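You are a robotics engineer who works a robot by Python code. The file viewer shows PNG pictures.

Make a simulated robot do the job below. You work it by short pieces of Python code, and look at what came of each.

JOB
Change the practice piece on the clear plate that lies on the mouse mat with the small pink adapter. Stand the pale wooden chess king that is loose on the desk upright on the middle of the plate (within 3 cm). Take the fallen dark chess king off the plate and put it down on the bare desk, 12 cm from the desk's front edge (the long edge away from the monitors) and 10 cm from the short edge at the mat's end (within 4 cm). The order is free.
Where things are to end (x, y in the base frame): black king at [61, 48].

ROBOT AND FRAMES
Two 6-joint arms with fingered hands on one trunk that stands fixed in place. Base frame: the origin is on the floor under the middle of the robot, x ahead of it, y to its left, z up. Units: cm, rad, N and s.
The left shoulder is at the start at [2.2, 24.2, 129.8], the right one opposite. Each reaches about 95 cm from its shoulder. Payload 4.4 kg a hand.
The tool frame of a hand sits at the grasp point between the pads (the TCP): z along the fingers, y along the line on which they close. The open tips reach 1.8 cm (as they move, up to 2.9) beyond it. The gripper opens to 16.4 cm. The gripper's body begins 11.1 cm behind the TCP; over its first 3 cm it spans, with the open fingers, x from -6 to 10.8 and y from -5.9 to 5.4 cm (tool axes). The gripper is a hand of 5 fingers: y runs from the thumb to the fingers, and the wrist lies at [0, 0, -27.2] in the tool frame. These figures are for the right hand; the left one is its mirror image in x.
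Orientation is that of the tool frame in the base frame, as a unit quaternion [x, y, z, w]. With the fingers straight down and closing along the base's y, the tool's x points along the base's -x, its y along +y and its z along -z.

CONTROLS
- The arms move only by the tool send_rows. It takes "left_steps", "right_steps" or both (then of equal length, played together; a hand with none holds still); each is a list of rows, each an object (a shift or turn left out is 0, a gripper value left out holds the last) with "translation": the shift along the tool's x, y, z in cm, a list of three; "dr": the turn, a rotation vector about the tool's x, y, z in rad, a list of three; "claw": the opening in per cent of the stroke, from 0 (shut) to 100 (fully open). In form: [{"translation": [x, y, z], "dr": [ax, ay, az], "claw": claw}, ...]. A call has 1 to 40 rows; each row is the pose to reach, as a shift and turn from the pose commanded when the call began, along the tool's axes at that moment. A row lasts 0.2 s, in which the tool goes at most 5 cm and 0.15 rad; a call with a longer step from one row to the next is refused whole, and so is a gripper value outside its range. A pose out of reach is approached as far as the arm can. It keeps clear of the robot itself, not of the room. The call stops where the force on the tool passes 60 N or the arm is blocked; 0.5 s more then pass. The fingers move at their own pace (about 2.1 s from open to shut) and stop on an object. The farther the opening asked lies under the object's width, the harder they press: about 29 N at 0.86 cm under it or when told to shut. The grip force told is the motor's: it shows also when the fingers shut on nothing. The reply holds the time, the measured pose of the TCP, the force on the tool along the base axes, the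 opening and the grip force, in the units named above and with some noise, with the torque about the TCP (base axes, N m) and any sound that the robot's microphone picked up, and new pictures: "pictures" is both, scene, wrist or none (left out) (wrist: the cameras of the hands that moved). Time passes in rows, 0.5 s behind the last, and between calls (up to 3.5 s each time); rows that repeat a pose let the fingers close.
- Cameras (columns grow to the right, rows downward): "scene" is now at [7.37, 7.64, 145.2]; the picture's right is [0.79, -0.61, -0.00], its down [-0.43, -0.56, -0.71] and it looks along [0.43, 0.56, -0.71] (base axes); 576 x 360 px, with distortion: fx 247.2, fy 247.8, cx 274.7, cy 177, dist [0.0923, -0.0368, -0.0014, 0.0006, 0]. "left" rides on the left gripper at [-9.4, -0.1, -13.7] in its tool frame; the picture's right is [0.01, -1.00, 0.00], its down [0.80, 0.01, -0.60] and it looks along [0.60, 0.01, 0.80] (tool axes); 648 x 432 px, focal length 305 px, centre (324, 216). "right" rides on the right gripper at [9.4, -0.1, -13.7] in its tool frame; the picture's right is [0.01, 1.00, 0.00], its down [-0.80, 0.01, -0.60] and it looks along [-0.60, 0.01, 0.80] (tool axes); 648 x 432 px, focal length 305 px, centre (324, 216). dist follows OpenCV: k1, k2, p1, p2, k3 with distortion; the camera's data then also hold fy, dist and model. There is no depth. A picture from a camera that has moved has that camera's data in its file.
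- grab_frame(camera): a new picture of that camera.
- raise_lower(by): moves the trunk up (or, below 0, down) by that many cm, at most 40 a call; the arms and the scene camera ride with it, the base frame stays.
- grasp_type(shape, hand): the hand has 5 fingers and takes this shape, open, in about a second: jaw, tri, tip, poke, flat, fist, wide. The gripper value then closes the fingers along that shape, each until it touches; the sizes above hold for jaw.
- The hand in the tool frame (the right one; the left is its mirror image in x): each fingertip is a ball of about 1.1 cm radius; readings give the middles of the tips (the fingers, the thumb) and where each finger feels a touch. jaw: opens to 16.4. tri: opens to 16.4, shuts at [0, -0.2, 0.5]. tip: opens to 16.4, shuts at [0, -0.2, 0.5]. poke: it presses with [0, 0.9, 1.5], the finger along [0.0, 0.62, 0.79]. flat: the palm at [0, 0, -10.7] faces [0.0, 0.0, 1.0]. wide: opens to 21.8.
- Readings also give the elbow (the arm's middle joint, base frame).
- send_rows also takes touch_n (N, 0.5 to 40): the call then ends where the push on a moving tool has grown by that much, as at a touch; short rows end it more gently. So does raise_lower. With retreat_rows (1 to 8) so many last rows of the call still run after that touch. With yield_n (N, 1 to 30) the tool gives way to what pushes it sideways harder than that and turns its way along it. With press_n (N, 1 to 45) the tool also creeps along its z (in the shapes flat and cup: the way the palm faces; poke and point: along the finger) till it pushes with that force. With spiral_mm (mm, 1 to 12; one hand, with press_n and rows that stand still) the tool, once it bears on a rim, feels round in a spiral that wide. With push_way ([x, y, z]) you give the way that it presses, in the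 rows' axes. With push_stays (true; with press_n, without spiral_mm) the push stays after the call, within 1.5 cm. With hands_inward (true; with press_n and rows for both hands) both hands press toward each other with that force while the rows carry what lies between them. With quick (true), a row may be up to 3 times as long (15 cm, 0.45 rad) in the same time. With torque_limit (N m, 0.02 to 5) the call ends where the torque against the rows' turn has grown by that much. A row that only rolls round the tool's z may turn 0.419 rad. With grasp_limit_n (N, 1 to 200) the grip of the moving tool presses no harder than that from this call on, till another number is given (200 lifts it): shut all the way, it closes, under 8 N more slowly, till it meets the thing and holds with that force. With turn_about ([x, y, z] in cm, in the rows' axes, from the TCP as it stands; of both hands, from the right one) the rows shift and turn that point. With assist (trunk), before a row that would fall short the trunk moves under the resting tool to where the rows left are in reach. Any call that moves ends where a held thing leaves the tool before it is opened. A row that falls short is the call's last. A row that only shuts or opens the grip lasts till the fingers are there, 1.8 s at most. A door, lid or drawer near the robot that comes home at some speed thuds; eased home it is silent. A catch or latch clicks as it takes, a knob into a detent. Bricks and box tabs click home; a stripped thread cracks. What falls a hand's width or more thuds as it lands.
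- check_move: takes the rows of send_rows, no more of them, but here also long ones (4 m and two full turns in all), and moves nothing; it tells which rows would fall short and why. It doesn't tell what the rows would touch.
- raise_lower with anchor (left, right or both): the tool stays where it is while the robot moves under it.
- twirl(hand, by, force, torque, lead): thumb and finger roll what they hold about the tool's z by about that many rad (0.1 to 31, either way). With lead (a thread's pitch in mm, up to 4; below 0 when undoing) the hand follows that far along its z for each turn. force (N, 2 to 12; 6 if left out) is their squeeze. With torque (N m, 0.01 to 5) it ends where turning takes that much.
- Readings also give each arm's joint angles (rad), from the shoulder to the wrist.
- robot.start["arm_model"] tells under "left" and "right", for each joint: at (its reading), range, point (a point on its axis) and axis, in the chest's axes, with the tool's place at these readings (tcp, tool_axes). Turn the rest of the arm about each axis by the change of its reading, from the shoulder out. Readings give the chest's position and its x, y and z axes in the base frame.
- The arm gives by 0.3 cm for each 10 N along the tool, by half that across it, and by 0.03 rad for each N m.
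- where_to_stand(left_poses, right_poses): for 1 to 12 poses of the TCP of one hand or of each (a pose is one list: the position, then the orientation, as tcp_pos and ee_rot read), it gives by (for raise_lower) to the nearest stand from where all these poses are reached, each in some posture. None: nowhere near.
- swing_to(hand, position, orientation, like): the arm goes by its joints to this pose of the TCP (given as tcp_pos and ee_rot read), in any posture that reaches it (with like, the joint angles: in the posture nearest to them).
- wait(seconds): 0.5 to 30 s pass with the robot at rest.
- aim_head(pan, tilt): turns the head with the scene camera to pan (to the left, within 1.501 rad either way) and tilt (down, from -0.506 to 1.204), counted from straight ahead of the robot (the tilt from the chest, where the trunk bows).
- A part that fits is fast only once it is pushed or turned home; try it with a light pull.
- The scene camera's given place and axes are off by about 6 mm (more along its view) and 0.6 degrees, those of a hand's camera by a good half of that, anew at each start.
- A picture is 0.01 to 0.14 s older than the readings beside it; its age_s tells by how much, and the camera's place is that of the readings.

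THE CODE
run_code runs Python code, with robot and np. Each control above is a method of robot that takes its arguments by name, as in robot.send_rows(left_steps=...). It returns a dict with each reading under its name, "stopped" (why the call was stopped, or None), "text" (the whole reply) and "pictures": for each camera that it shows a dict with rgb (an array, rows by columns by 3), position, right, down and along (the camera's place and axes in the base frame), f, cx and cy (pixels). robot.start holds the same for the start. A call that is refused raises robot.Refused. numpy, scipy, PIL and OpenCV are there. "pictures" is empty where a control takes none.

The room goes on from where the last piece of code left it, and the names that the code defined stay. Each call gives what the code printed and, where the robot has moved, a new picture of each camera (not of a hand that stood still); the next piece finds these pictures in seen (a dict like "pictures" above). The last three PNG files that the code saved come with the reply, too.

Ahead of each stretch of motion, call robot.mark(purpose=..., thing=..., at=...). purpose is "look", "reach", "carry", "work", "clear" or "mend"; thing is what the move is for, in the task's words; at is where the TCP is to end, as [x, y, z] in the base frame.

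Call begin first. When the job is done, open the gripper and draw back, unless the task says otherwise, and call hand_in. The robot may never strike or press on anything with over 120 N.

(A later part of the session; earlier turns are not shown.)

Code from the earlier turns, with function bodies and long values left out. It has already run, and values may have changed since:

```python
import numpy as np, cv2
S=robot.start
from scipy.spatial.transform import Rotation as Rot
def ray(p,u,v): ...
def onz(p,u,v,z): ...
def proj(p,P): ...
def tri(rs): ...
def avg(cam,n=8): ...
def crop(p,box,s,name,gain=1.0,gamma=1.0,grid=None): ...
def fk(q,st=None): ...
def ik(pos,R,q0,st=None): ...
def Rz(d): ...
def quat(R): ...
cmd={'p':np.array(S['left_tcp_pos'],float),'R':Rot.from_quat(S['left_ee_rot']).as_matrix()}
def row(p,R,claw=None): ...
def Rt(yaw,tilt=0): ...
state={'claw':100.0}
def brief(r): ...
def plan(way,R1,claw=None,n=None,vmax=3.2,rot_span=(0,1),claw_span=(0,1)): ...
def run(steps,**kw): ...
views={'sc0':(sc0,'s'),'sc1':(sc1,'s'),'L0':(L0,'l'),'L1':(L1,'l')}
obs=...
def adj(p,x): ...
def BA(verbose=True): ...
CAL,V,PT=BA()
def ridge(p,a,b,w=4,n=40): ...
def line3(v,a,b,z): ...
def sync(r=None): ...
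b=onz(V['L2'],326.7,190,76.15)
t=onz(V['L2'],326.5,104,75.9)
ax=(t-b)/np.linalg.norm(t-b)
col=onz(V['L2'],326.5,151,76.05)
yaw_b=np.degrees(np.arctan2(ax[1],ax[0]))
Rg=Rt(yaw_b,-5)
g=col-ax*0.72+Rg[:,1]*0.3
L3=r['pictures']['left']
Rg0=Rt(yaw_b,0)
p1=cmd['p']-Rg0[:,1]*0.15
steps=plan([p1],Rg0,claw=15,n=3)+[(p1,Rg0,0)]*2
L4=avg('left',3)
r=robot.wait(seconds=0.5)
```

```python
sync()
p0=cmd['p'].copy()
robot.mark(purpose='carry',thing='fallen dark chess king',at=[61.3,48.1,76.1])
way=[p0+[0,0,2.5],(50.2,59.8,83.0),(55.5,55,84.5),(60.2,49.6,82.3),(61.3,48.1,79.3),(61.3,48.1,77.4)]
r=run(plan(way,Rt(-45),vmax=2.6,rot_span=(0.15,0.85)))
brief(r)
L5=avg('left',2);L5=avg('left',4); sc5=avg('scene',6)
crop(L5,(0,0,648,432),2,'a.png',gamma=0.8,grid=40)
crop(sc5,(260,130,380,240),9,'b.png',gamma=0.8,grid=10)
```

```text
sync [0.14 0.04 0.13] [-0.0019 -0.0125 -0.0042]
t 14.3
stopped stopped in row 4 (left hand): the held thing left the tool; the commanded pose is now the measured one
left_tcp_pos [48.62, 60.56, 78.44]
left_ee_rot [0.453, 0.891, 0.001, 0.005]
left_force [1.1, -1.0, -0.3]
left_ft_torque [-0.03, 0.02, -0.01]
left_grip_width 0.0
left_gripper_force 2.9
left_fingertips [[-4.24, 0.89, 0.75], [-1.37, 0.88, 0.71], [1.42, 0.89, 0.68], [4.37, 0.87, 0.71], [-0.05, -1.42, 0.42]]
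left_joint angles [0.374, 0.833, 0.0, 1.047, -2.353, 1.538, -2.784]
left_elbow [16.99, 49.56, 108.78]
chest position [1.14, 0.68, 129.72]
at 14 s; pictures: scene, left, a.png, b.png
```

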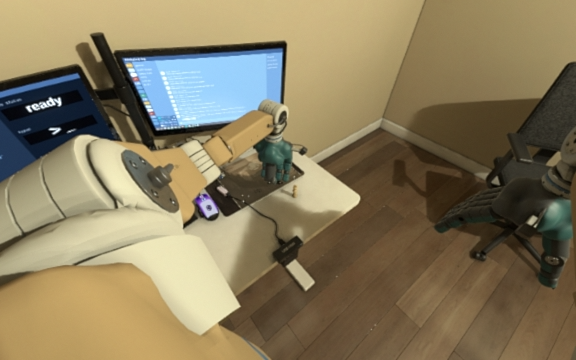

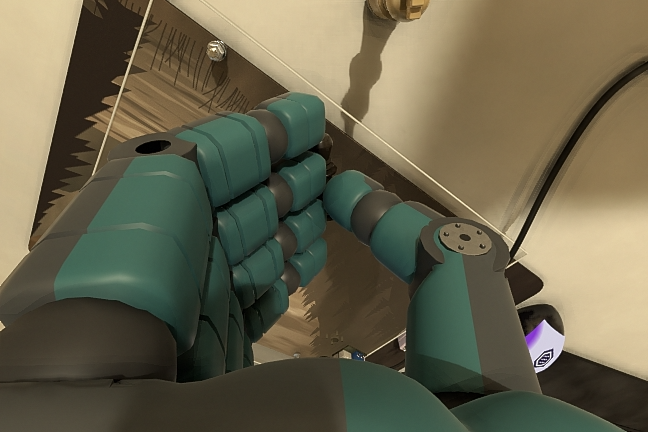

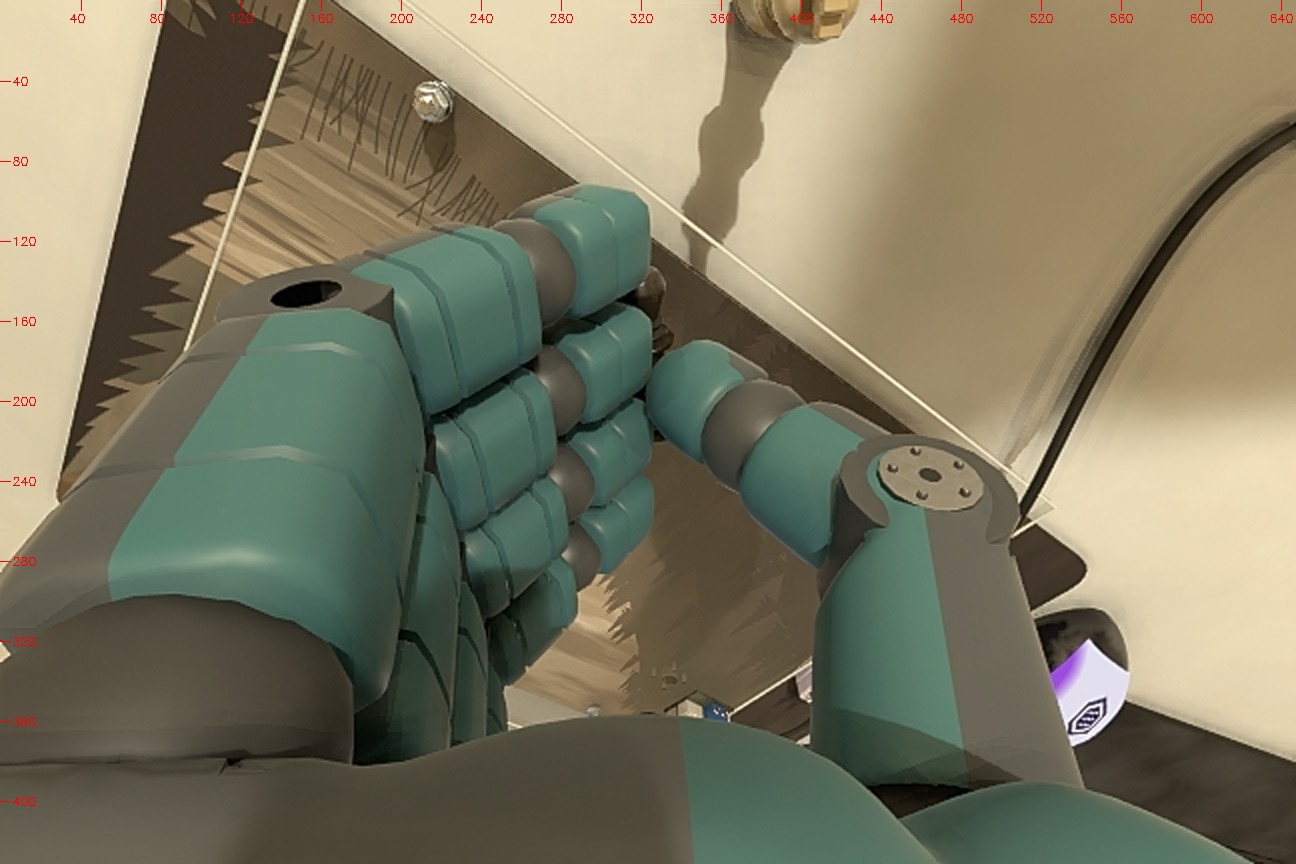

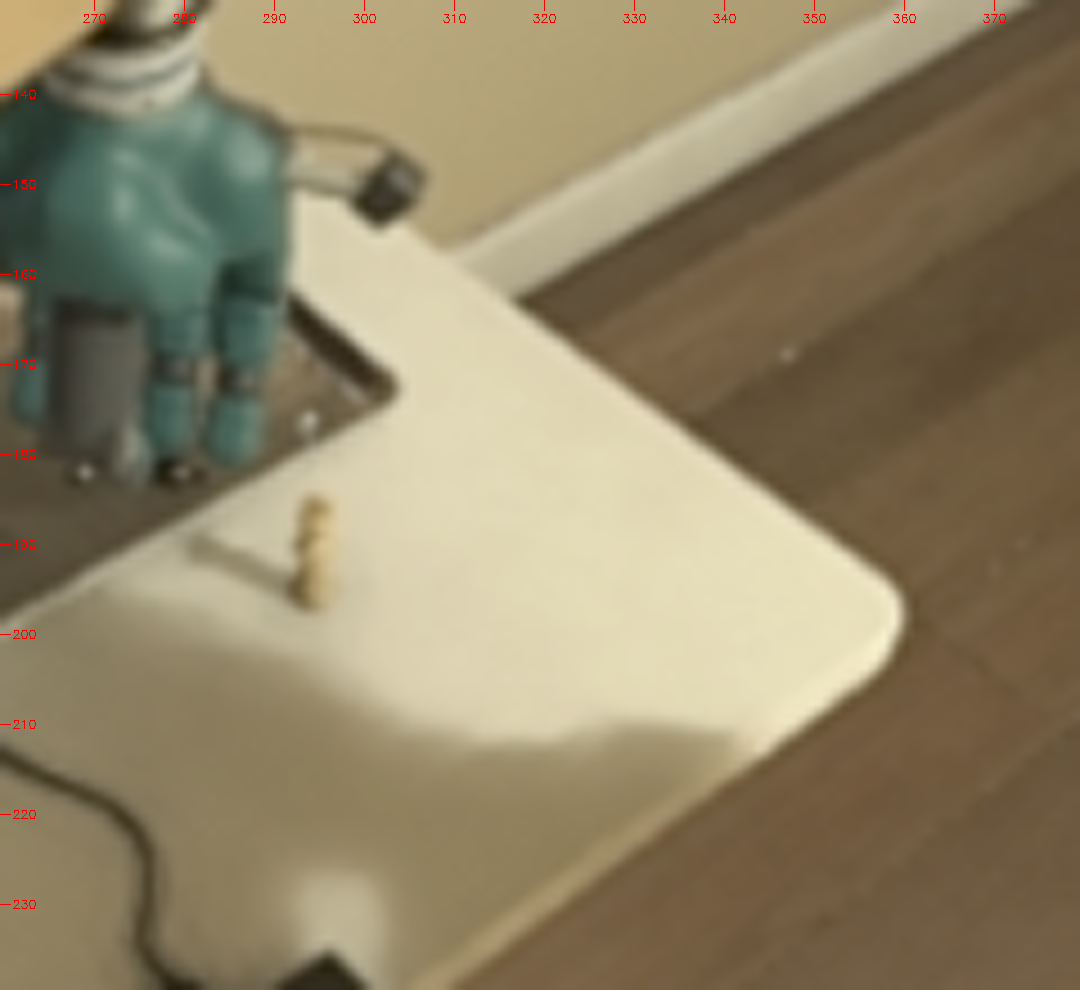

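```python
state['claw']=0
robot.mark(purpose='mend',thing='fallen dark chess king',at=[48.4,61.0,78.5])
Rg5=Rt(yaw_b,4.5)
p1=cmd['p']+Rg0[:,0]*0.4+Rg0[:,1]*0.2; p1[2]=78.6
steps=plan([p1],Rg5,n=4,rot_span=(0.3,1))
steps=[(p,R,23) for p,R,c in steps]
r=run(steps)
brief(r)
L6=avg('left',2);L6=avg('left',4)
crop(L6,(200,60,460,280),5,'a.png',gamma=0.6,grid=10)
```

```text
t 16.4
stopped None
left_tcp_pos [48.56, 60.86, 78.72]
left_ee_rot [0.454, 0.89, -0.035, -0.016]
left_force [-0.2, 0.4, 0.2]
left_ft_torque [0.04, 0.0, -0.01]
left_grip_width 3.65
left_gripper_force 0.1
left_fingertips [[-4.29, 2.94, 0.71], [-1.4, 3.09, 0.78], [1.41, 3.01, 0.7], [4.26, 2.94, 0.66], [-0.02, -3.29, 0.32]]
left_joint angles [0.471, 0.822, 0.0, 0.881, -2.368, 1.587, -2.868]
left_elbow [19.77, 48.63, 109.97]
chest position [1.14, 0.67, 129.72]
at 16 s; pictures: scene, left, a.png
```

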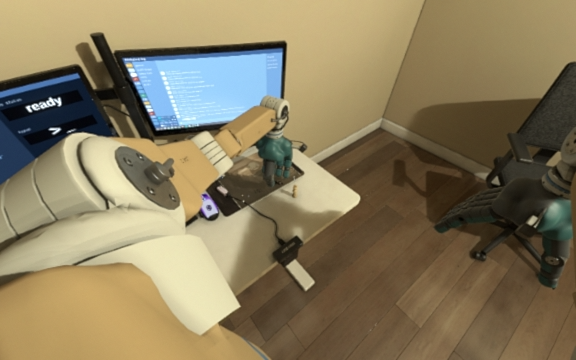

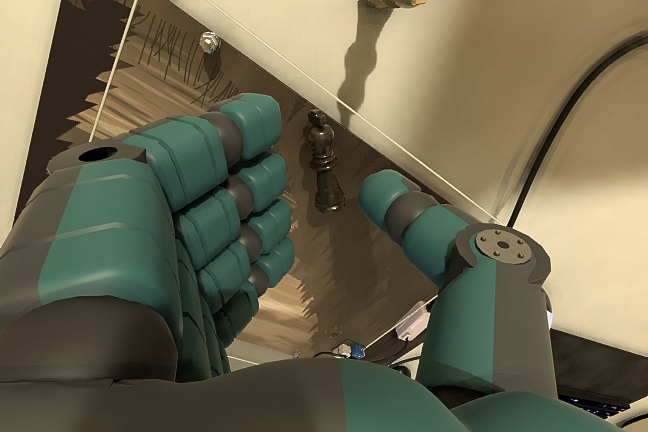

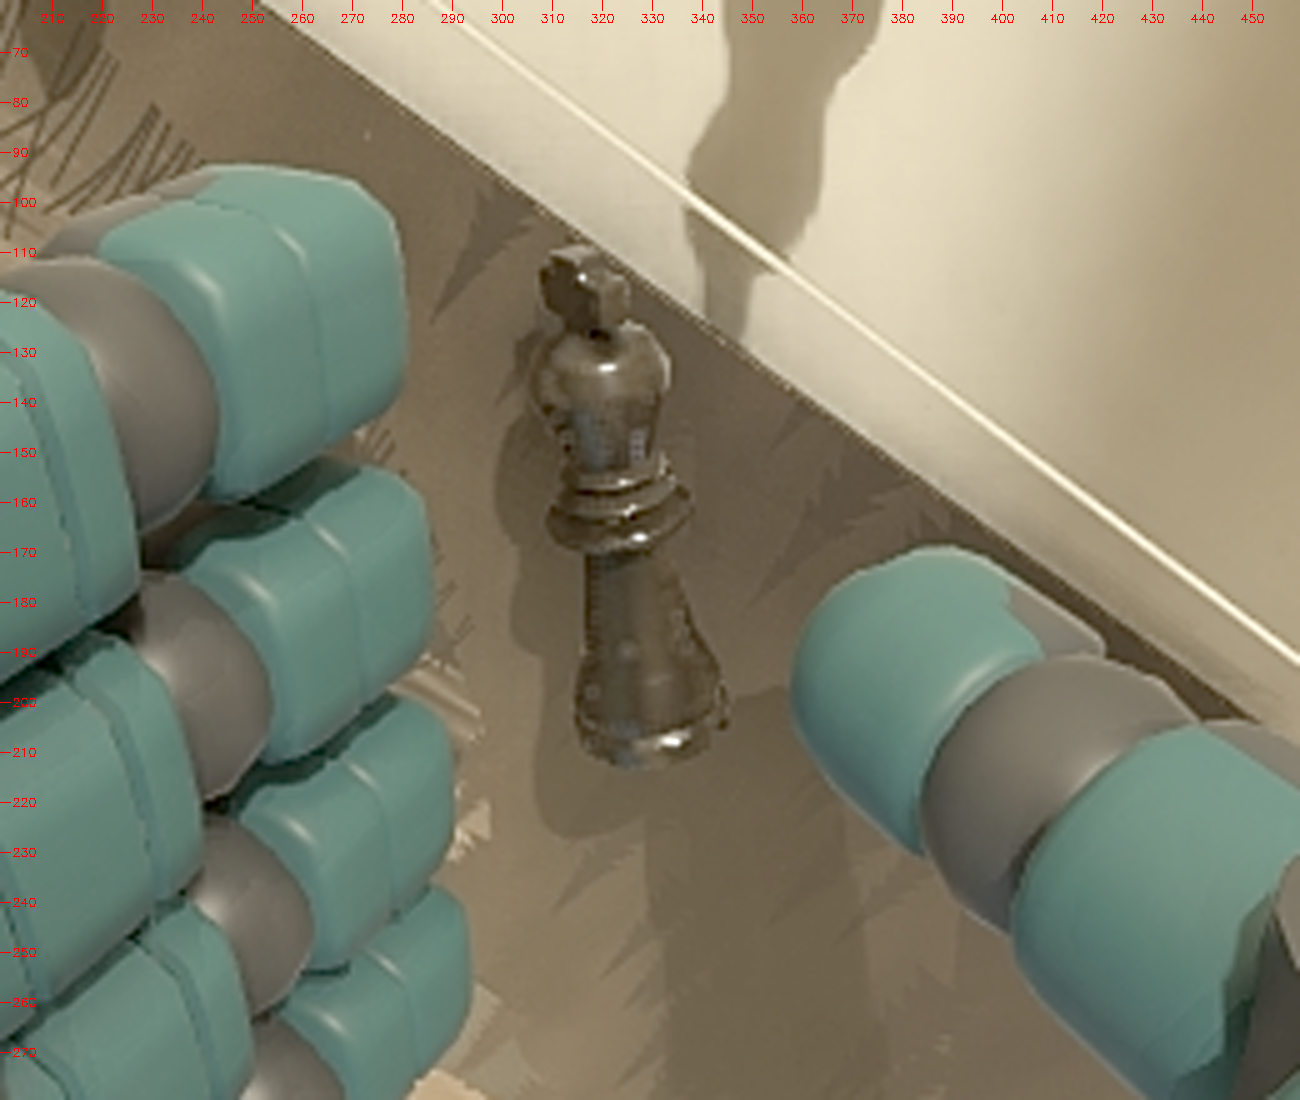

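```python
views['L3']=(L3,'l');views['L6']=(L6,'l')
obs['tree1']['L3']=(295.3,135.3);obs['tree1']['L6']=(286,124)
obs['tree3']['L6']=(349,182)
obs['bktop']['L3']=(329.5,119.7);obs['collar']['L3']=(329.7,175.7)
obs['dust']={'L3':(281,98),'L6':(273,86.2)}
CAL,V,PT=BA()
v=V['L6']
K={n:onz(v,*uv,75.16+h) for n,uv,h in [('rim',(329.8,201.5),0.97),('collar',(323.3,162),0.855),('head',(319.5,136),0.78),('top',(315.5,109.5),0.73)]}
Rm=Rot.from_quat(state['r']['left_ee_rot']).as_matrix();pm=np.array(state['r']['left_tcp_pos'])
for n in K: print(n,K[n].round(2),(Rm.T@(K[n]-pm)).round(2),np.linalg.norm(K[n]-K['rim']).round(2))
ax=K['head']-K['rim'];ax/=np.linalg.norm(ax);print(np.degrees(np.arctan2(ax[1],ax[0])))
# thumb silhouette centre as a check of the camera's calibration in the tool frame
print(proj(v,pm+Rm@np.array([-0.02,-3.29,0.32])),proj(v,[pm+Rm@np.array(x) for x in state['r']['left_fingertips'][:4]]))
```

```text
{'s': array([ 0.2109, -0.0149,  0.0342, -0.0008,  0.0067, -0.0033]), 'l': array([ 0.093 , -0.0188,  0.4946, -0.0027, -0.0058,  0.    ])}
speck [20.52 76.19 73.26] [0.2  0.26 0.46] {'sc0': [-0.5, -0.1], 'L0': [0.4, 0.1], 'L1': [-0.5, -0.3]}
logo [22.56 63.64 76.76] [0.17 0.23 0.44] {'sc0': [-0.0, -0.0], 'sc1': [0.1, 0.0], 'L0': [-0.0, 0.1]}
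kb [18.13 64.56 73.5 ] [0.19 0.24 0.49] {'sc0': [-0.0, 0.0], 'L0': [0.0, -0.0]}
matc [26.23 59.34 73.51] [0.18 0.24 0.47] {'sc0': [0.3, -0.1], 'L0': [-0.1, 0.2]}
studA [35.56 62.88 74.75] [0.22 0.23 0.43] {'sc1': [0.2, -0.0], 'sc0': [-0.3, -0.1], 'L1': [0.0, -0.1]}
studB [37.19 61.3  74.75] [0.24 0.23 0.46] {'sc1': [-0.0, -0.0], 'L1': [0.0, -0.0]}
screwRF [56.91 58.12 75.47] [0.27 0.26 0.55] {'sc1': [0.1, -0.4], 'L1': [-0.6, -0.6], 'L2': [0.6, 0.4]}
screwFL [37.95 80.93 74.37] [0.29 0.49 0.6 ] {'sc0': [0.3, 1.0], 'L1': [-0.2, 0.4]}
bktop [50.77 57.43 75.53] [0.22 0.22 0.45] {'sc1': [-0.1, 0.0], 'L1': [0.1, -0.3], 'L2': [2.0, 1.1], 'L3': [-1.2, -0.4]}
bkbase [47.05 62.47 75.38] [0.24 0.28 0.57] {'sc1': [-0.5, -0.3], 'L1': [0.0, -0.2]}
text [41.47 61.17 74.83] [0.27 0.25 0.55] {'sc1': [0.8, 0.4], 'L1': [-0.1, 0.4]}
pinkc [29.8  72.11 74.97] [0.18 0.23 0.4 ] {'L0': [0.1, -0.0], 'L1': [-0.6, 0.5], 'L2': [0.4, -0.3]}
pinkc2 [30.45 67.65 75.11] [0.17 0.22 0.4 ] {'L0': [-0.0, -0.1], 'L1': [-0.3, 0.2], 'L2': [0.3, -0.1]}
tree1 [51.67 59.98 73.74] [0.24 0.28 0.61] {'L1': [-0.5, 0.4], 'L2': [0.7, 0.1], 'L3': [-2.3, -1.5], 'L6': [1.2, 0.5]}
tree2 [50.6  60.1  74.69] [0.24 0.29 0.66] {'L1': [-0.4, -0.3], 'L2': [0.3, 0.2]}
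tree3 [45.95 61.09 73.44] [0.3  0.29 0.62] {'L1': [-1.1, 0.4], 'L2': [-0.3, 0.6], 'L6': [1.1, -1.7]}
collar [49.02 59.78 75.99] [0.25 0.25 0.49] {'L1': [0.2, -0.3], 'L2': [1.3, 1.5], 'L3': [-1.1, -0.6]}
hole [37.2  75.22 74.87] [0.43 0.5  0.57] {'L1': [-0.3, -0.1], 'L2': [0.2, 0.1]}
dust [53.34 58.74 73.24] [0.24 0.28 0.54] {'L3': [-0.2, -1.8], 'L6': [0.3, 1.8]}
rim [47.38 61.94 76.13] [ 1.58 -0.12  2.6 ] 0.0
collar [49.22 59.98 76.02] [-1.09  0.23  2.7 ] 2.69
head [50.26 58.84 75.94] [-2.62  0.4   2.77] 4.23
top [51.22 57.8  75.89] [-4.03  0.57  2.81] 5.66
-47.062746809536094
[[390.03887378 200.20807874]] [[262.25997163 119.65215172]
 [267.44603052 174.58090505]
 [275.05477258 218.68016701]
 [281.33911742 255.22952812]]
at 16 s; pictures: none, as the robot has not moved
```

```python
def camtool(p,r):
    Rm=Rot.from_quat(r['left_ee_rot']).as_matrix();pm=np.array(r['left_tcp_pos'])
    return Rm.T@(p['position']-pm), Rm.T@np.array([p['right'],p['down'],p['along']]).T
for p,r in [(S['pictures']['left'],S),(state['r']['pictures']['left'],state['r']),(L6,state['r'])]:
    a,B=camtool(p,r);print(a.round(2),B.T.round(4).tolist())
print(L6['position'],state['r']['pictures']['left']['position'])
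crop(L5,(260,130,420,260),8,'a.png',gamma=0.7,grid=10)
```

```text
Traceback (most recent call last):
  File "code19", line 5, in <module>
    for p,r in [(S['pictures']['left'],S),(state['r']['pictures']['left'],state['r']),(L6,state['r'])]:
                                           ~~~~~~~~~~~~~~~~~~~~~~^^^^^^^^
KeyError: 'left'
at 16 s; pictures: none, as the robot has not moved
```

```python
for p,r in [(L6,state['r']),(seen['left'],state['r'])] if 'left' in seen else [(L6,state['r'])]:
    a,B=camtool(p,r);print(a.round(2),B.T.round(4).tolist())
a0,B0=camtool(S['pictures']['left'],S);print(a0.round(2),B0.T.round(4).tolist())
def toolpose(p):
    B=np.array([p['right'],p['down'],p['along']]).T
    R=B@np.linalg.inv(B0); return p['position']-R@a0,R
for n,p in [('L4',L4),('L5',L5),('L6',L6)]: print(n,toolpose(p)[0].round(2),Rot.from_matrix(toolpose(p)[1]).as_quat().round(3))
crop(L5,(260,130,420,260),8,'a.png',gamma=0.7,grid=10)
tp,tR=toolpose(L5)
print(proj(L5,[tp+tR@np.array(x) for x in [[-4.24, 0.89, 0.75], [-1.37, 0.88, 0.71], [1.42, 0.89, 0.68], [4.37, 0.87, 0.71], [-0.05, -1.42, 0.42]]]))
```

```text
[ -9.42   0.06 -13.46] [[0.0149, -0.9999, -0.0001], [0.7992, 0.0119, -0.6009], [0.6009, 0.0088, 0.7993]]
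[ -9.42   0.06 -13.46] [[0.0149, -0.9999, -0.0001], [0.7992, 0.0119, -0.6009], [0.6009, 0.0088, 0.7993]]
[ -9.41  -0.08 -13.57] [[0.012, -0.9999, 0.0008], [0.8013, 0.0091, -0.5981], [0.5981, 0.0078, 0.8014]]
L4 [48.63 60.56 77.26] [0.455 0.891 0.002 0.004]
L5 [48.62 60.54 78.57] [0.454 0.891 0.001 0.003]
L6 [48.66 60.97 78.64] [ 0.455  0.889 -0.035 -0.018]
[[305.11786083 123.44821355]
 [307.90199832 176.69405605]
 [309.77539714 218.75728657]
 [311.92138335 254.89380277]
 [350.51917043 199.96018866]]
at 16 s; pictures: a.png
```

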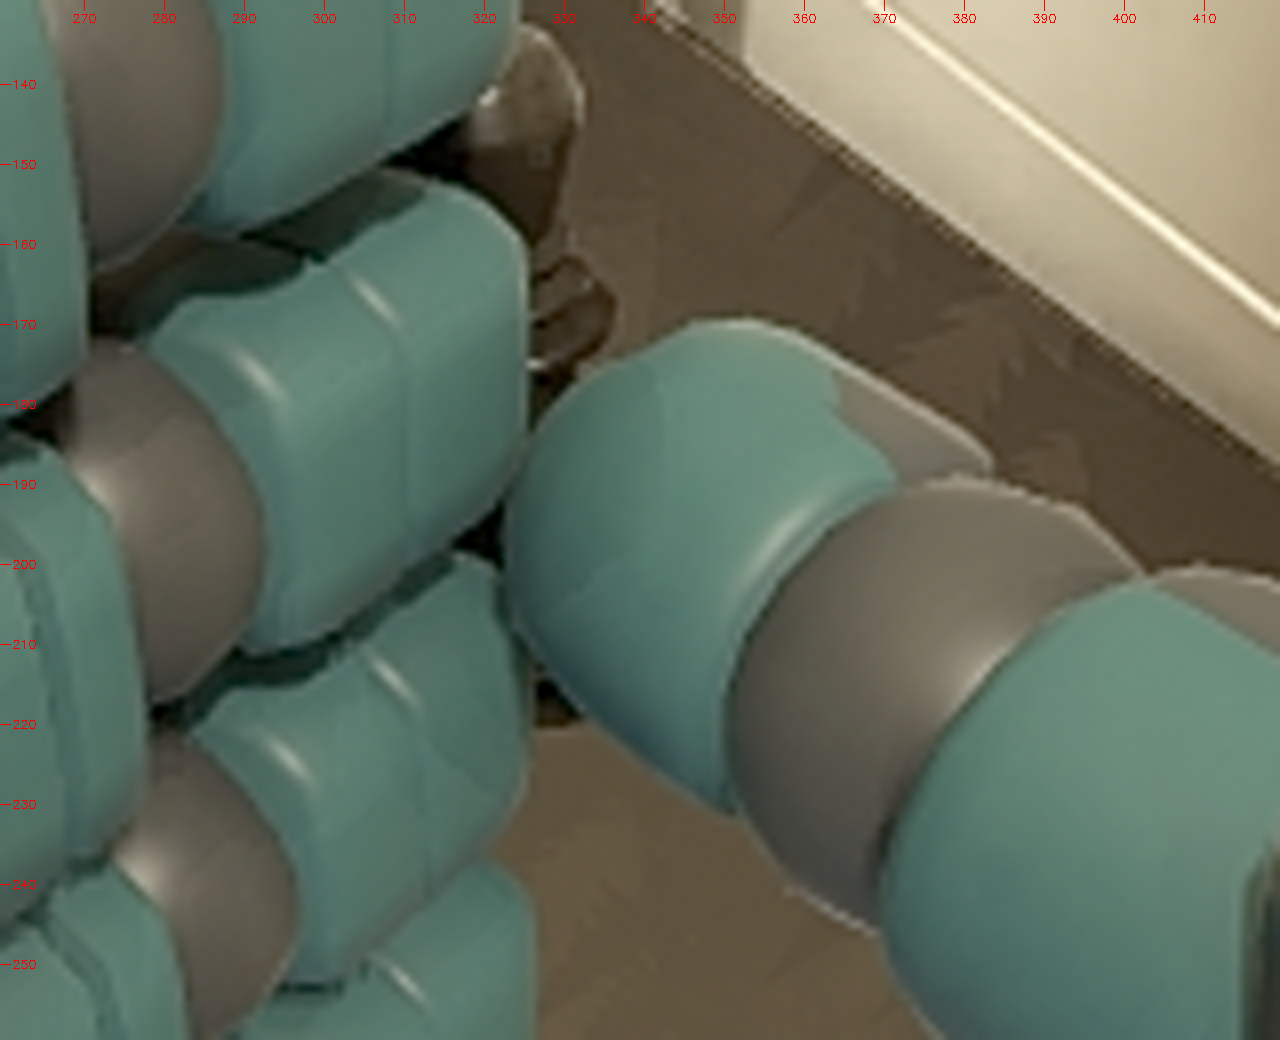

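```python
a0=np.array([-9.41,-0.08,-13.62])
tp,tR=toolpose(L6)
K={n:onz(L6,*uv,75.16+h) for n,uv,h in [('rim',(329.8,201.5),0.97),('collar',(323.3,162),0.855),('head',(319.5,136),0.78)]}
ax=K['head']-K['rim'];ax/=np.linalg.norm(ax);yk=np.degrees(np.arctan2(ax[1],ax[0]));print(yk,K,tp,cmd['p'])
cmd['p']=tp.copy();cmd['R']=tR.copy()
U,_,Vt=np.linalg.svd(cmd['R']);cmd['R']=U@Vt
yaw_b=yk-3.5
Rg5=Rt(yaw_b,4.5)
g=K['rim']+ax*1.2+Rt(yaw_b)[:,1]*0.3; print(g)
steps=plan([(g[0],g[1],77.55)],Rg5,claw=21,n=4)
steps+=[(np.array([g[0],g[1],z]),Rg5,21) for z in np.arange(77.45,76.45,-0.1)]
robot.mark(purpose='mend',thing='fallen dark chess king',at=[float(g[0]),float(g[1]),77.1])
r=run(steps,touch_n=2.5,pictures='both')
brief(r)
L7=avg('left',3);print(toolpose(L7)[0])
crop(L7,(200,80,460,300),5,'a.png',gamma=0.6,grid=10)
```

```text
-46.86550284870274 {'rim': array([47.39419256, 61.8697944 , 76.13      ]), 'collar': array([49.28888824, 59.8719161 , 76.015     ]), 'head': array([50.35339923, 58.71133107, 75.94      ])} [48.65433421 60.97254828 78.58427288] [48.54485599 61.00085528 78.6       ]
[48.44489787 61.18630239 76.07737217]
t 18.6
stopped stopped in row 9 (left hand): the force on the tool changed by as much as was asked; the commanded pose now lies on the row's line, as far along as the tool got
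left_tcp_pos [48.34, 61.29, 77.34]
left_ee_rot [0.423, 0.905, -0.035, -0.018]
left_force [-0.7, 0.5, -0.3]
left_ft_torque [0.04, 0.05, -0.01]
left_grip_width 3.37
left_gripper_force 0.1
left_fingertips [[-4.38, 2.81, 0.69], [-1.46, 2.76, 0.7], [1.39, 2.77, 0.69], [4.27, 2.76, 0.74], [0.01, -3.14, 0.39]]
left_joint angles [0.476, 0.812, 0.0, 0.838, -2.375, 1.555, -2.822]
left_elbow [19.9, 48.35, 110.19]
chest position [1.14, 0.67, 129.72]
[48.30107899 61.19699275 77.38169836]
at 19 s; pictures: scene, left, a.png
```

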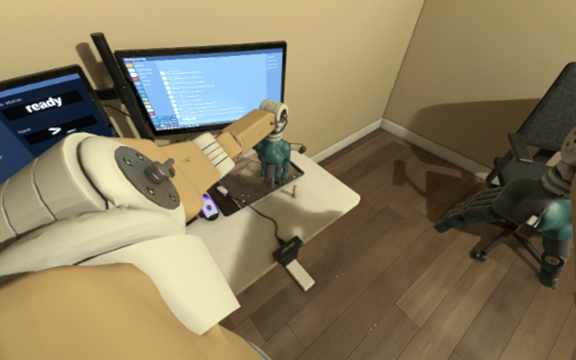

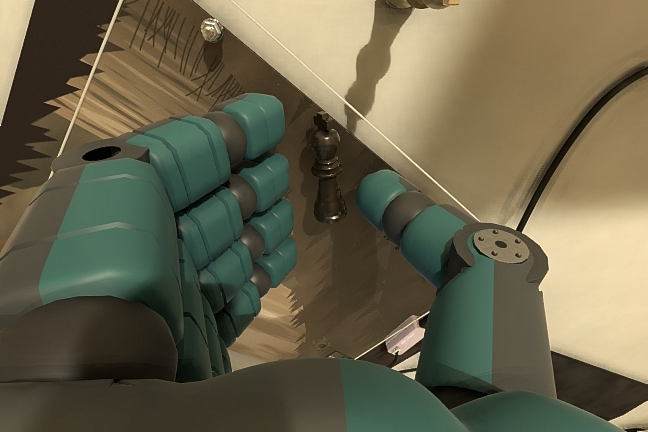

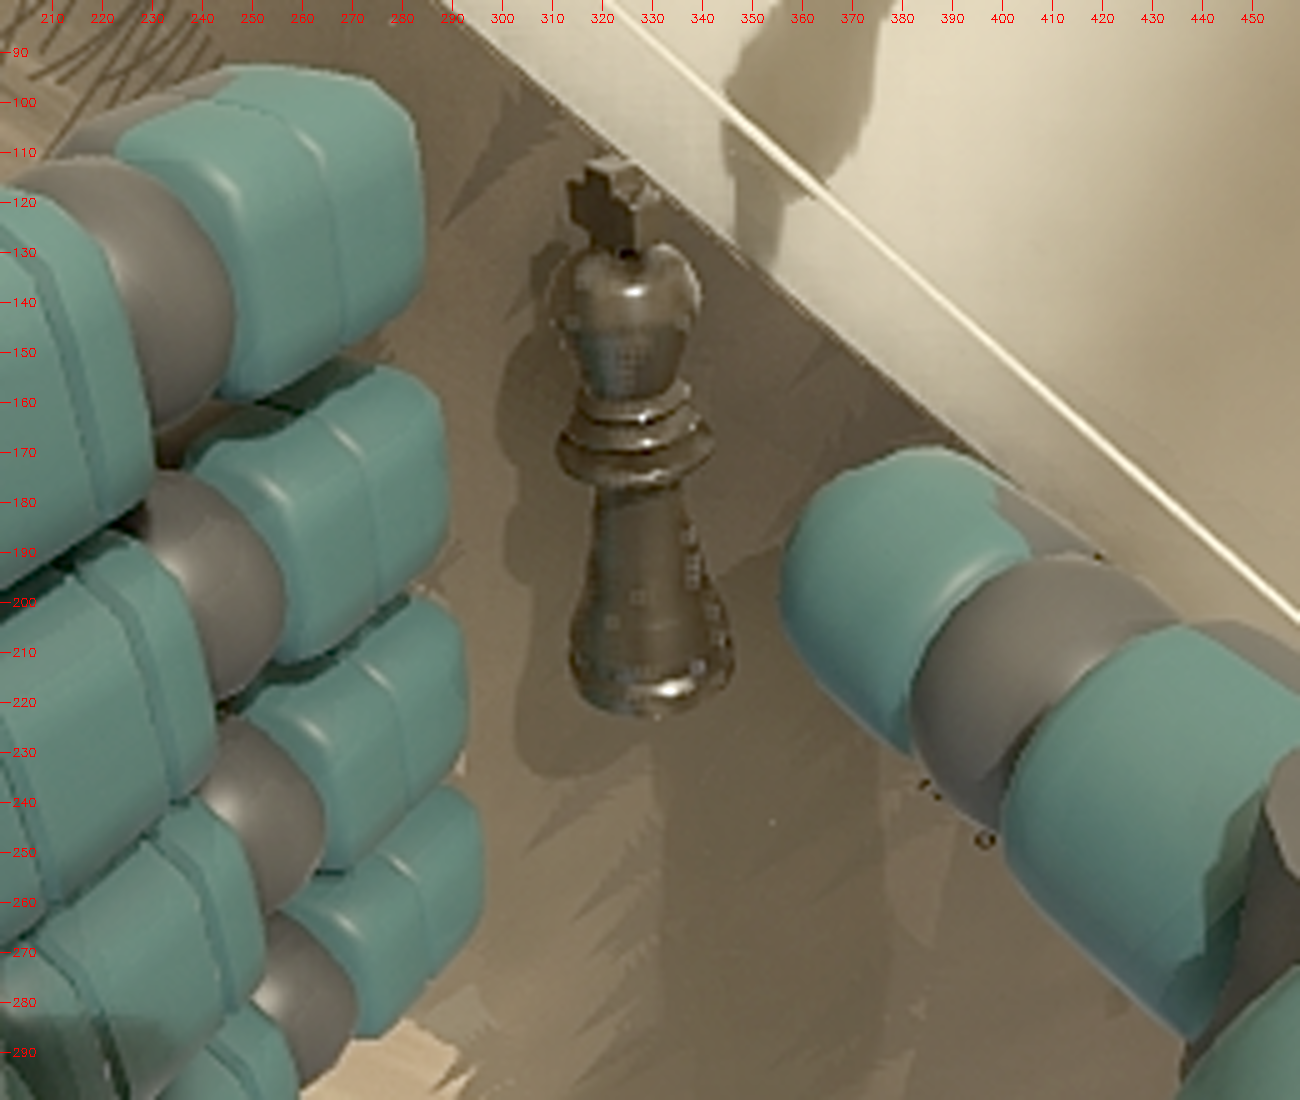

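```python
print(cmd['p'])
Rg3=Rt(yaw_b,3.0)
p1=cmd['p']-Rt(yaw_b)[:,1]*0.2; p1[2]=77.25
robot.mark(purpose='mend',thing='fallen dark chess king',at=[float(p1[0]),float(p1[1]),77.1])
steps=plan([p1],Rg3,claw=12,n=3)+[(p1,Rg3,12)]*3+[(p1,Rg3,0)]*4
r=run(steps,grasp_limit_n=3.5,press_n=3,pictures='both')
print(r['text'])
L8=avg('left',3);print(toolpose(L8)[0])
crop(L8,(240,90,420,270),7,'a.png',gamma=0.6,grid=10)
```

```text
[48.34 61.29 77.34]
t: 25.6
left_tcp_pos: [48.28, 61.17, 77.05]
left_ee_rot: [0.425, 0.905, -0.025, -0.01]
left_force: [-0.1, 0.5, 0.5]
left_mean force: [0.59, 0.43, 2.32]
left_ft_torque: [0.1, -0.01, -0.02]
left_grip_width: 2.11
left_gripper_force: 3.8
left_shape: tip
left_fingertips: [[-4.26, 2.09, 0.53], [-1.33, 2.13, 0.64], [1.39, 2.12, 0.59], [4.35, 2.18, 0.62], [0.0, -2.21, 0.22]]
left_touch: [-, -, [1.49, 2.19, 1.93], [4.46, 2.17, 1.77], -]
left_joint angles: [0.442, 0.813, 0.0, 0.892, -2.368, 1.539, -2.8]
left_elbow: [18.95, 48.57, 109.77]
right_tcp_pos: [64.79, 1.5, 94.03]
right_ee_rot: [0.001, 1.0, -0.002, -0.001]
right_force: [-0.2, -0.1, 0.3]
right_mean force: [-0.06, 0.16, 0.05]
right_ft_torque: [0.01, 0.01, 0.0]
right_grip_width: 16.37
right_gripper_force: 0.0
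right_shape: jaw
right_fingertips: [[4.3, 9.26, 0.68], [1.35, 9.31, 0.61], [-1.47, 9.29, 0.68], [-4.32, 9.33, 0.63], [-0.08, -9.57, 0.4]]
right_joint angles: [1.161, -0.145, 0.0, 0.75, 0.101, -1.813, -1.134]
right_elbow: [34.41, -12.33, 116.56]
left joints allow a turn about the tool's z of: [0.175, -5.76]
trunk travel left (down, up): [-55.0, 19.2]
chest position: [1.11, 0.65, 129.72]
chest axes: [[0.9999, -0.0001, -0.017], [0.0, 1.0, -0.004], [0.017, 0.004, 0.9998]]
head pan, tilt: [0.916, 0.777]
[48.25939837 61.09991743 77.15231986]
at 29 s; pictures: scene, left, a.png
```

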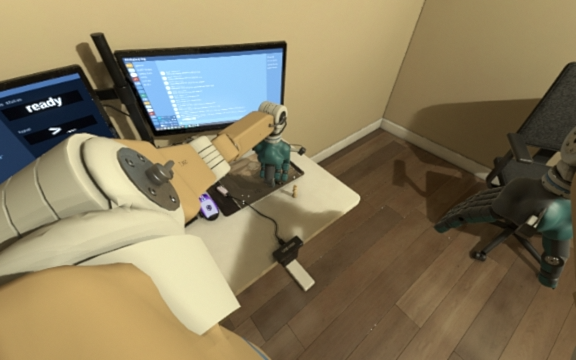

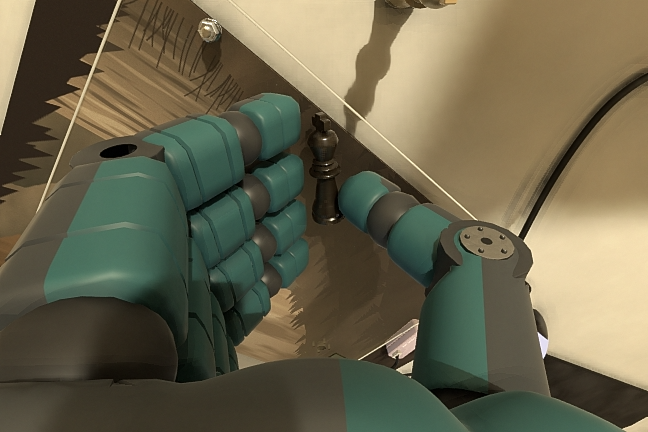

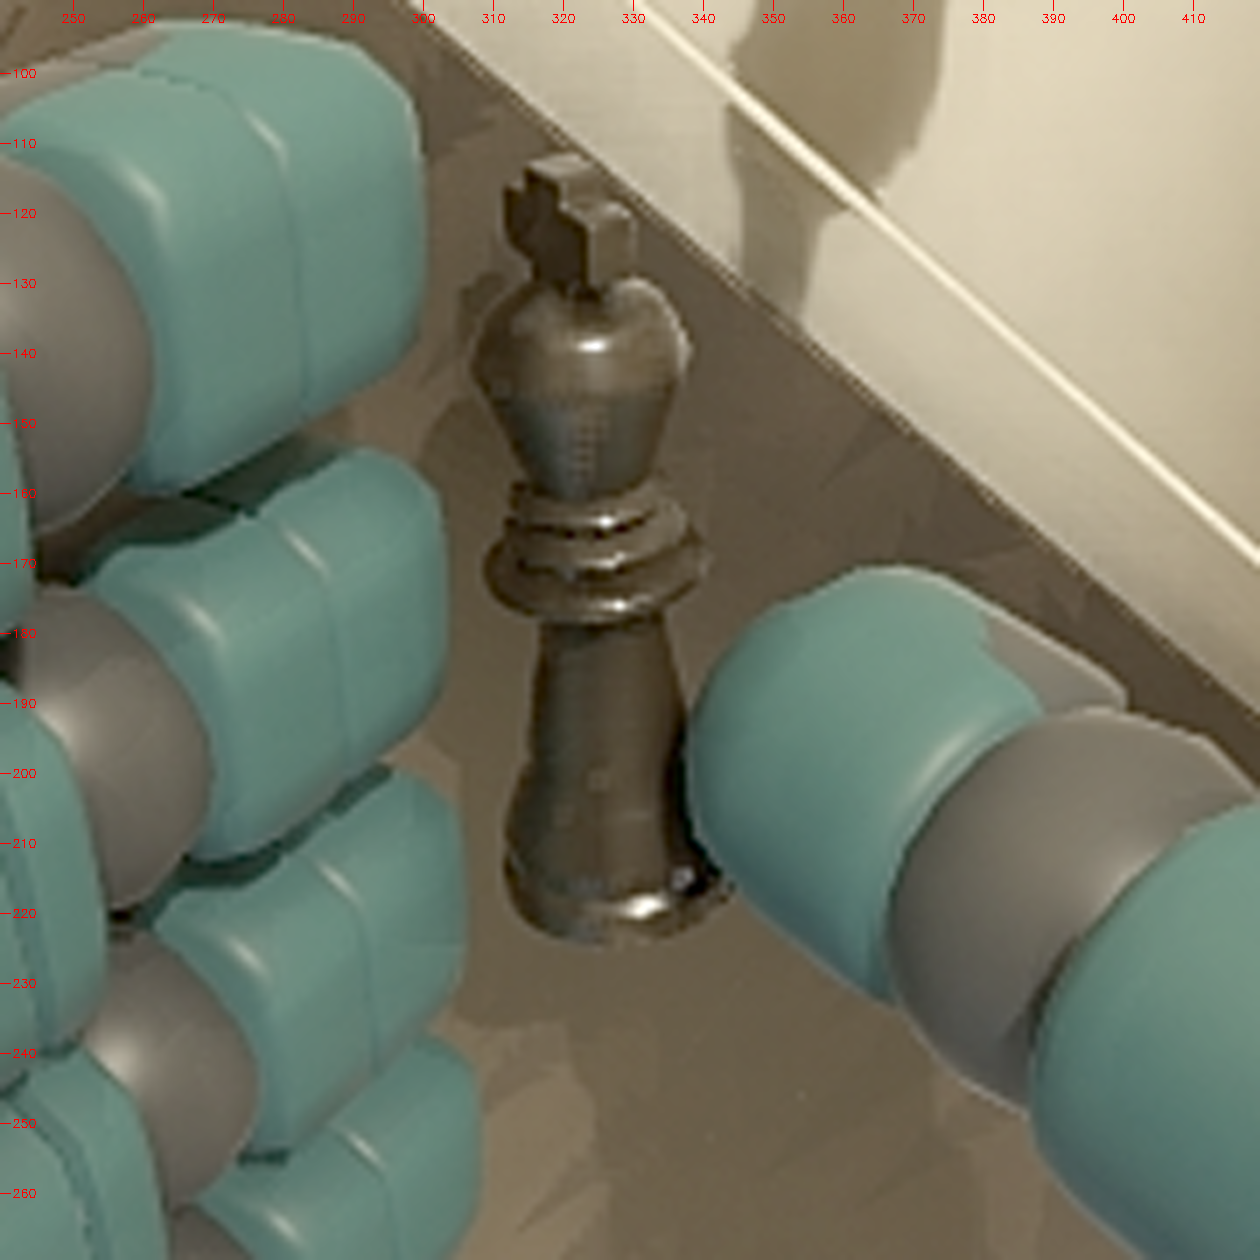

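```python
tp,tR=toolpose(L8);U,_,Vt=np.linalg.svd(tR);tR=U@Vt
cmd['p']=tp.copy();cmd['R']=Rg3
print(Rot.from_matrix(Rg3.T@tR).as_rotvec())
Rg1=Rt(yaw_b,1.2)
p1=cmd['p']-Rt(yaw_b)[:,1]*0.12+[0,0,0.02]
state['claw']=0
steps=plan([p1],Rg1,claw=0,n=2)+[(p1,Rg1,0)]*4
r=run(steps,grasp_limit_n=4,pictures='both')
brief(r);print(r.get('left_mean force'))
L9=avg('left',3);print(toolpose(L9)[0])
crop(L9,(240,90,420,270),7,'a.png',gamma=0.6,grid=10)
```

```text
[ 0.00251034  0.00051302 -0.00280258]
t 32.2
stopped None
left_tcp_pos [48.21, 60.92, 77.17]
left_ee_rot [0.426, 0.905, -0.011, -0.004]
left_force [0.0, -0.6, 1.7]
left_ft_torque [0.03, -0.02, -0.01]
left_grip_width 0.94
left_gripper_force 0.0
left_fingertips [[-4.26, 1.44, 0.69], [-1.45, 1.47, 0.7], [1.4, 1.52, 0.71], [4.3, 1.47, 0.7], [0.03, -2.15, 0.39]]
left_joint angles [0.396, 0.819, 0.0, 0.97, -2.363, 1.529, -2.763]
left_elbow [17.71, 48.89, 109.27]
chest position [1.12, 0.65, 129.72]
>> left_touch: [-, [-1.11, 0.5, 0.87], [1.63, 0.48, 0.95], -, [0.25, -1.05, 0.83]]
[0.26, -0.12, 0.47]
[48.12202268 60.90912696 77.20978914]
at 32 s; pictures: scene, left, a.png
```

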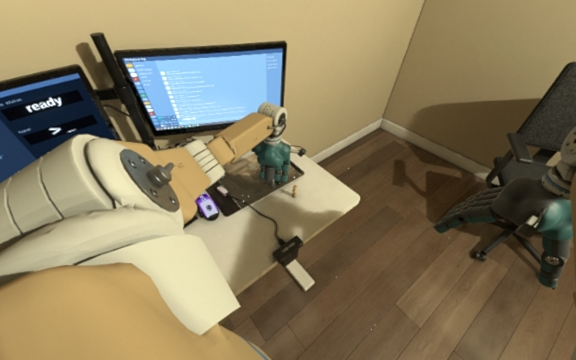

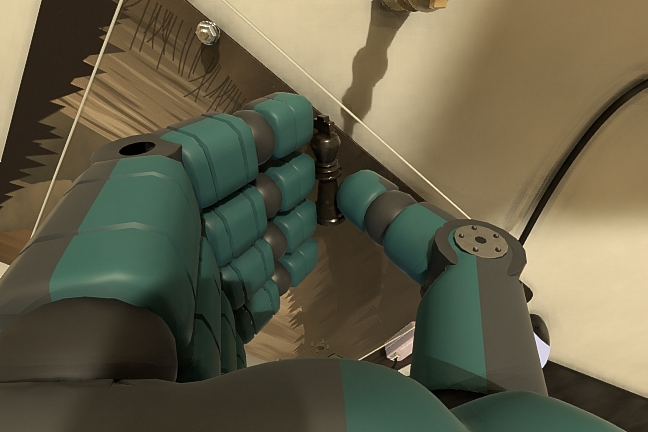

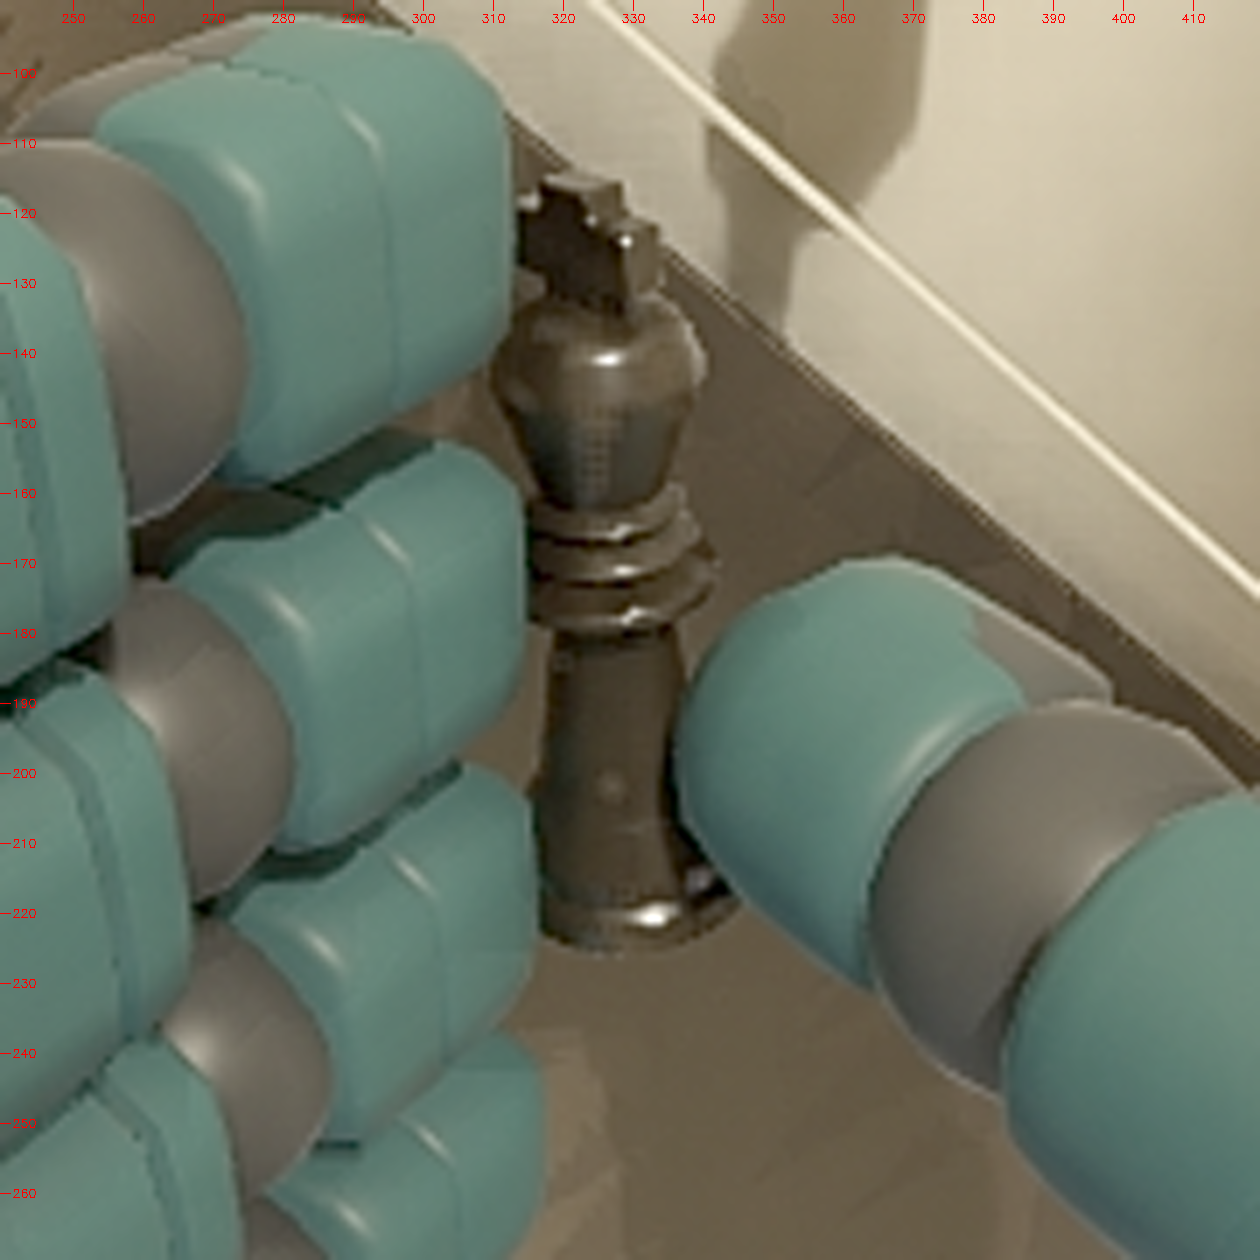

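```python
r=robot.wait(seconds=0.5); print(r['left_gripper_force'],r['left_grip_width'],r.get('left_touch'),r.get('left_mean force'))
p0=cmd['p'].copy()
robot.mark(purpose='carry',thing='fallen dark chess king',at=[61.3,48.1,76.1])
steps=[(p0+[0,0,dz],cmd['R'],None) for dz in (0.1,0.3,0.6,0.9,1.15,1.3)]
r=run(steps,pictures='wrist')
brief(r)
L10=avg('left',3);print(toolpose(L10)[0])
crop(L10,(240,90,420,270),7,'a.png',gamma=0.6,grid=10)
```

```text
4.4 0.94 [None, [-1.18, 0.55, 0.84], [1.52, 0.54, 0.85], None, [0.33, -1.02, 0.88]] [0.84, 0.36, 1.45]
t 34.2
stopped stopped in row 6 (left hand): the held thing left the tool; the commanded pose is now the measured one
left_tcp_pos [48.2, 60.91, 77.98]
left_ee_rot [0.424, 0.905, -0.011, -0.005]
left_force [0.1, -0.4, 0.5]
left_ft_torque [0.01, 0.01, 0.01]
left_grip_width 0.0
left_gripper_force 0.0
left_fingertips [[-4.26, 0.87, 0.7], [-1.37, 0.97, 0.66], [1.44, 0.88, 0.63], [4.3, 0.87, 0.7], [0.0, -1.44, 0.36]]
left_joint angles [0.391, 0.831, 0.0, 0.998, -2.353, 1.55, -2.749]
left_elbow [17.46, 49.32, 109.47]
chest position [1.13, 0.67, 129.72]
[48.12944928 60.89061313 78.03091443]
at 34 s; pictures: scene, left, a.png
```

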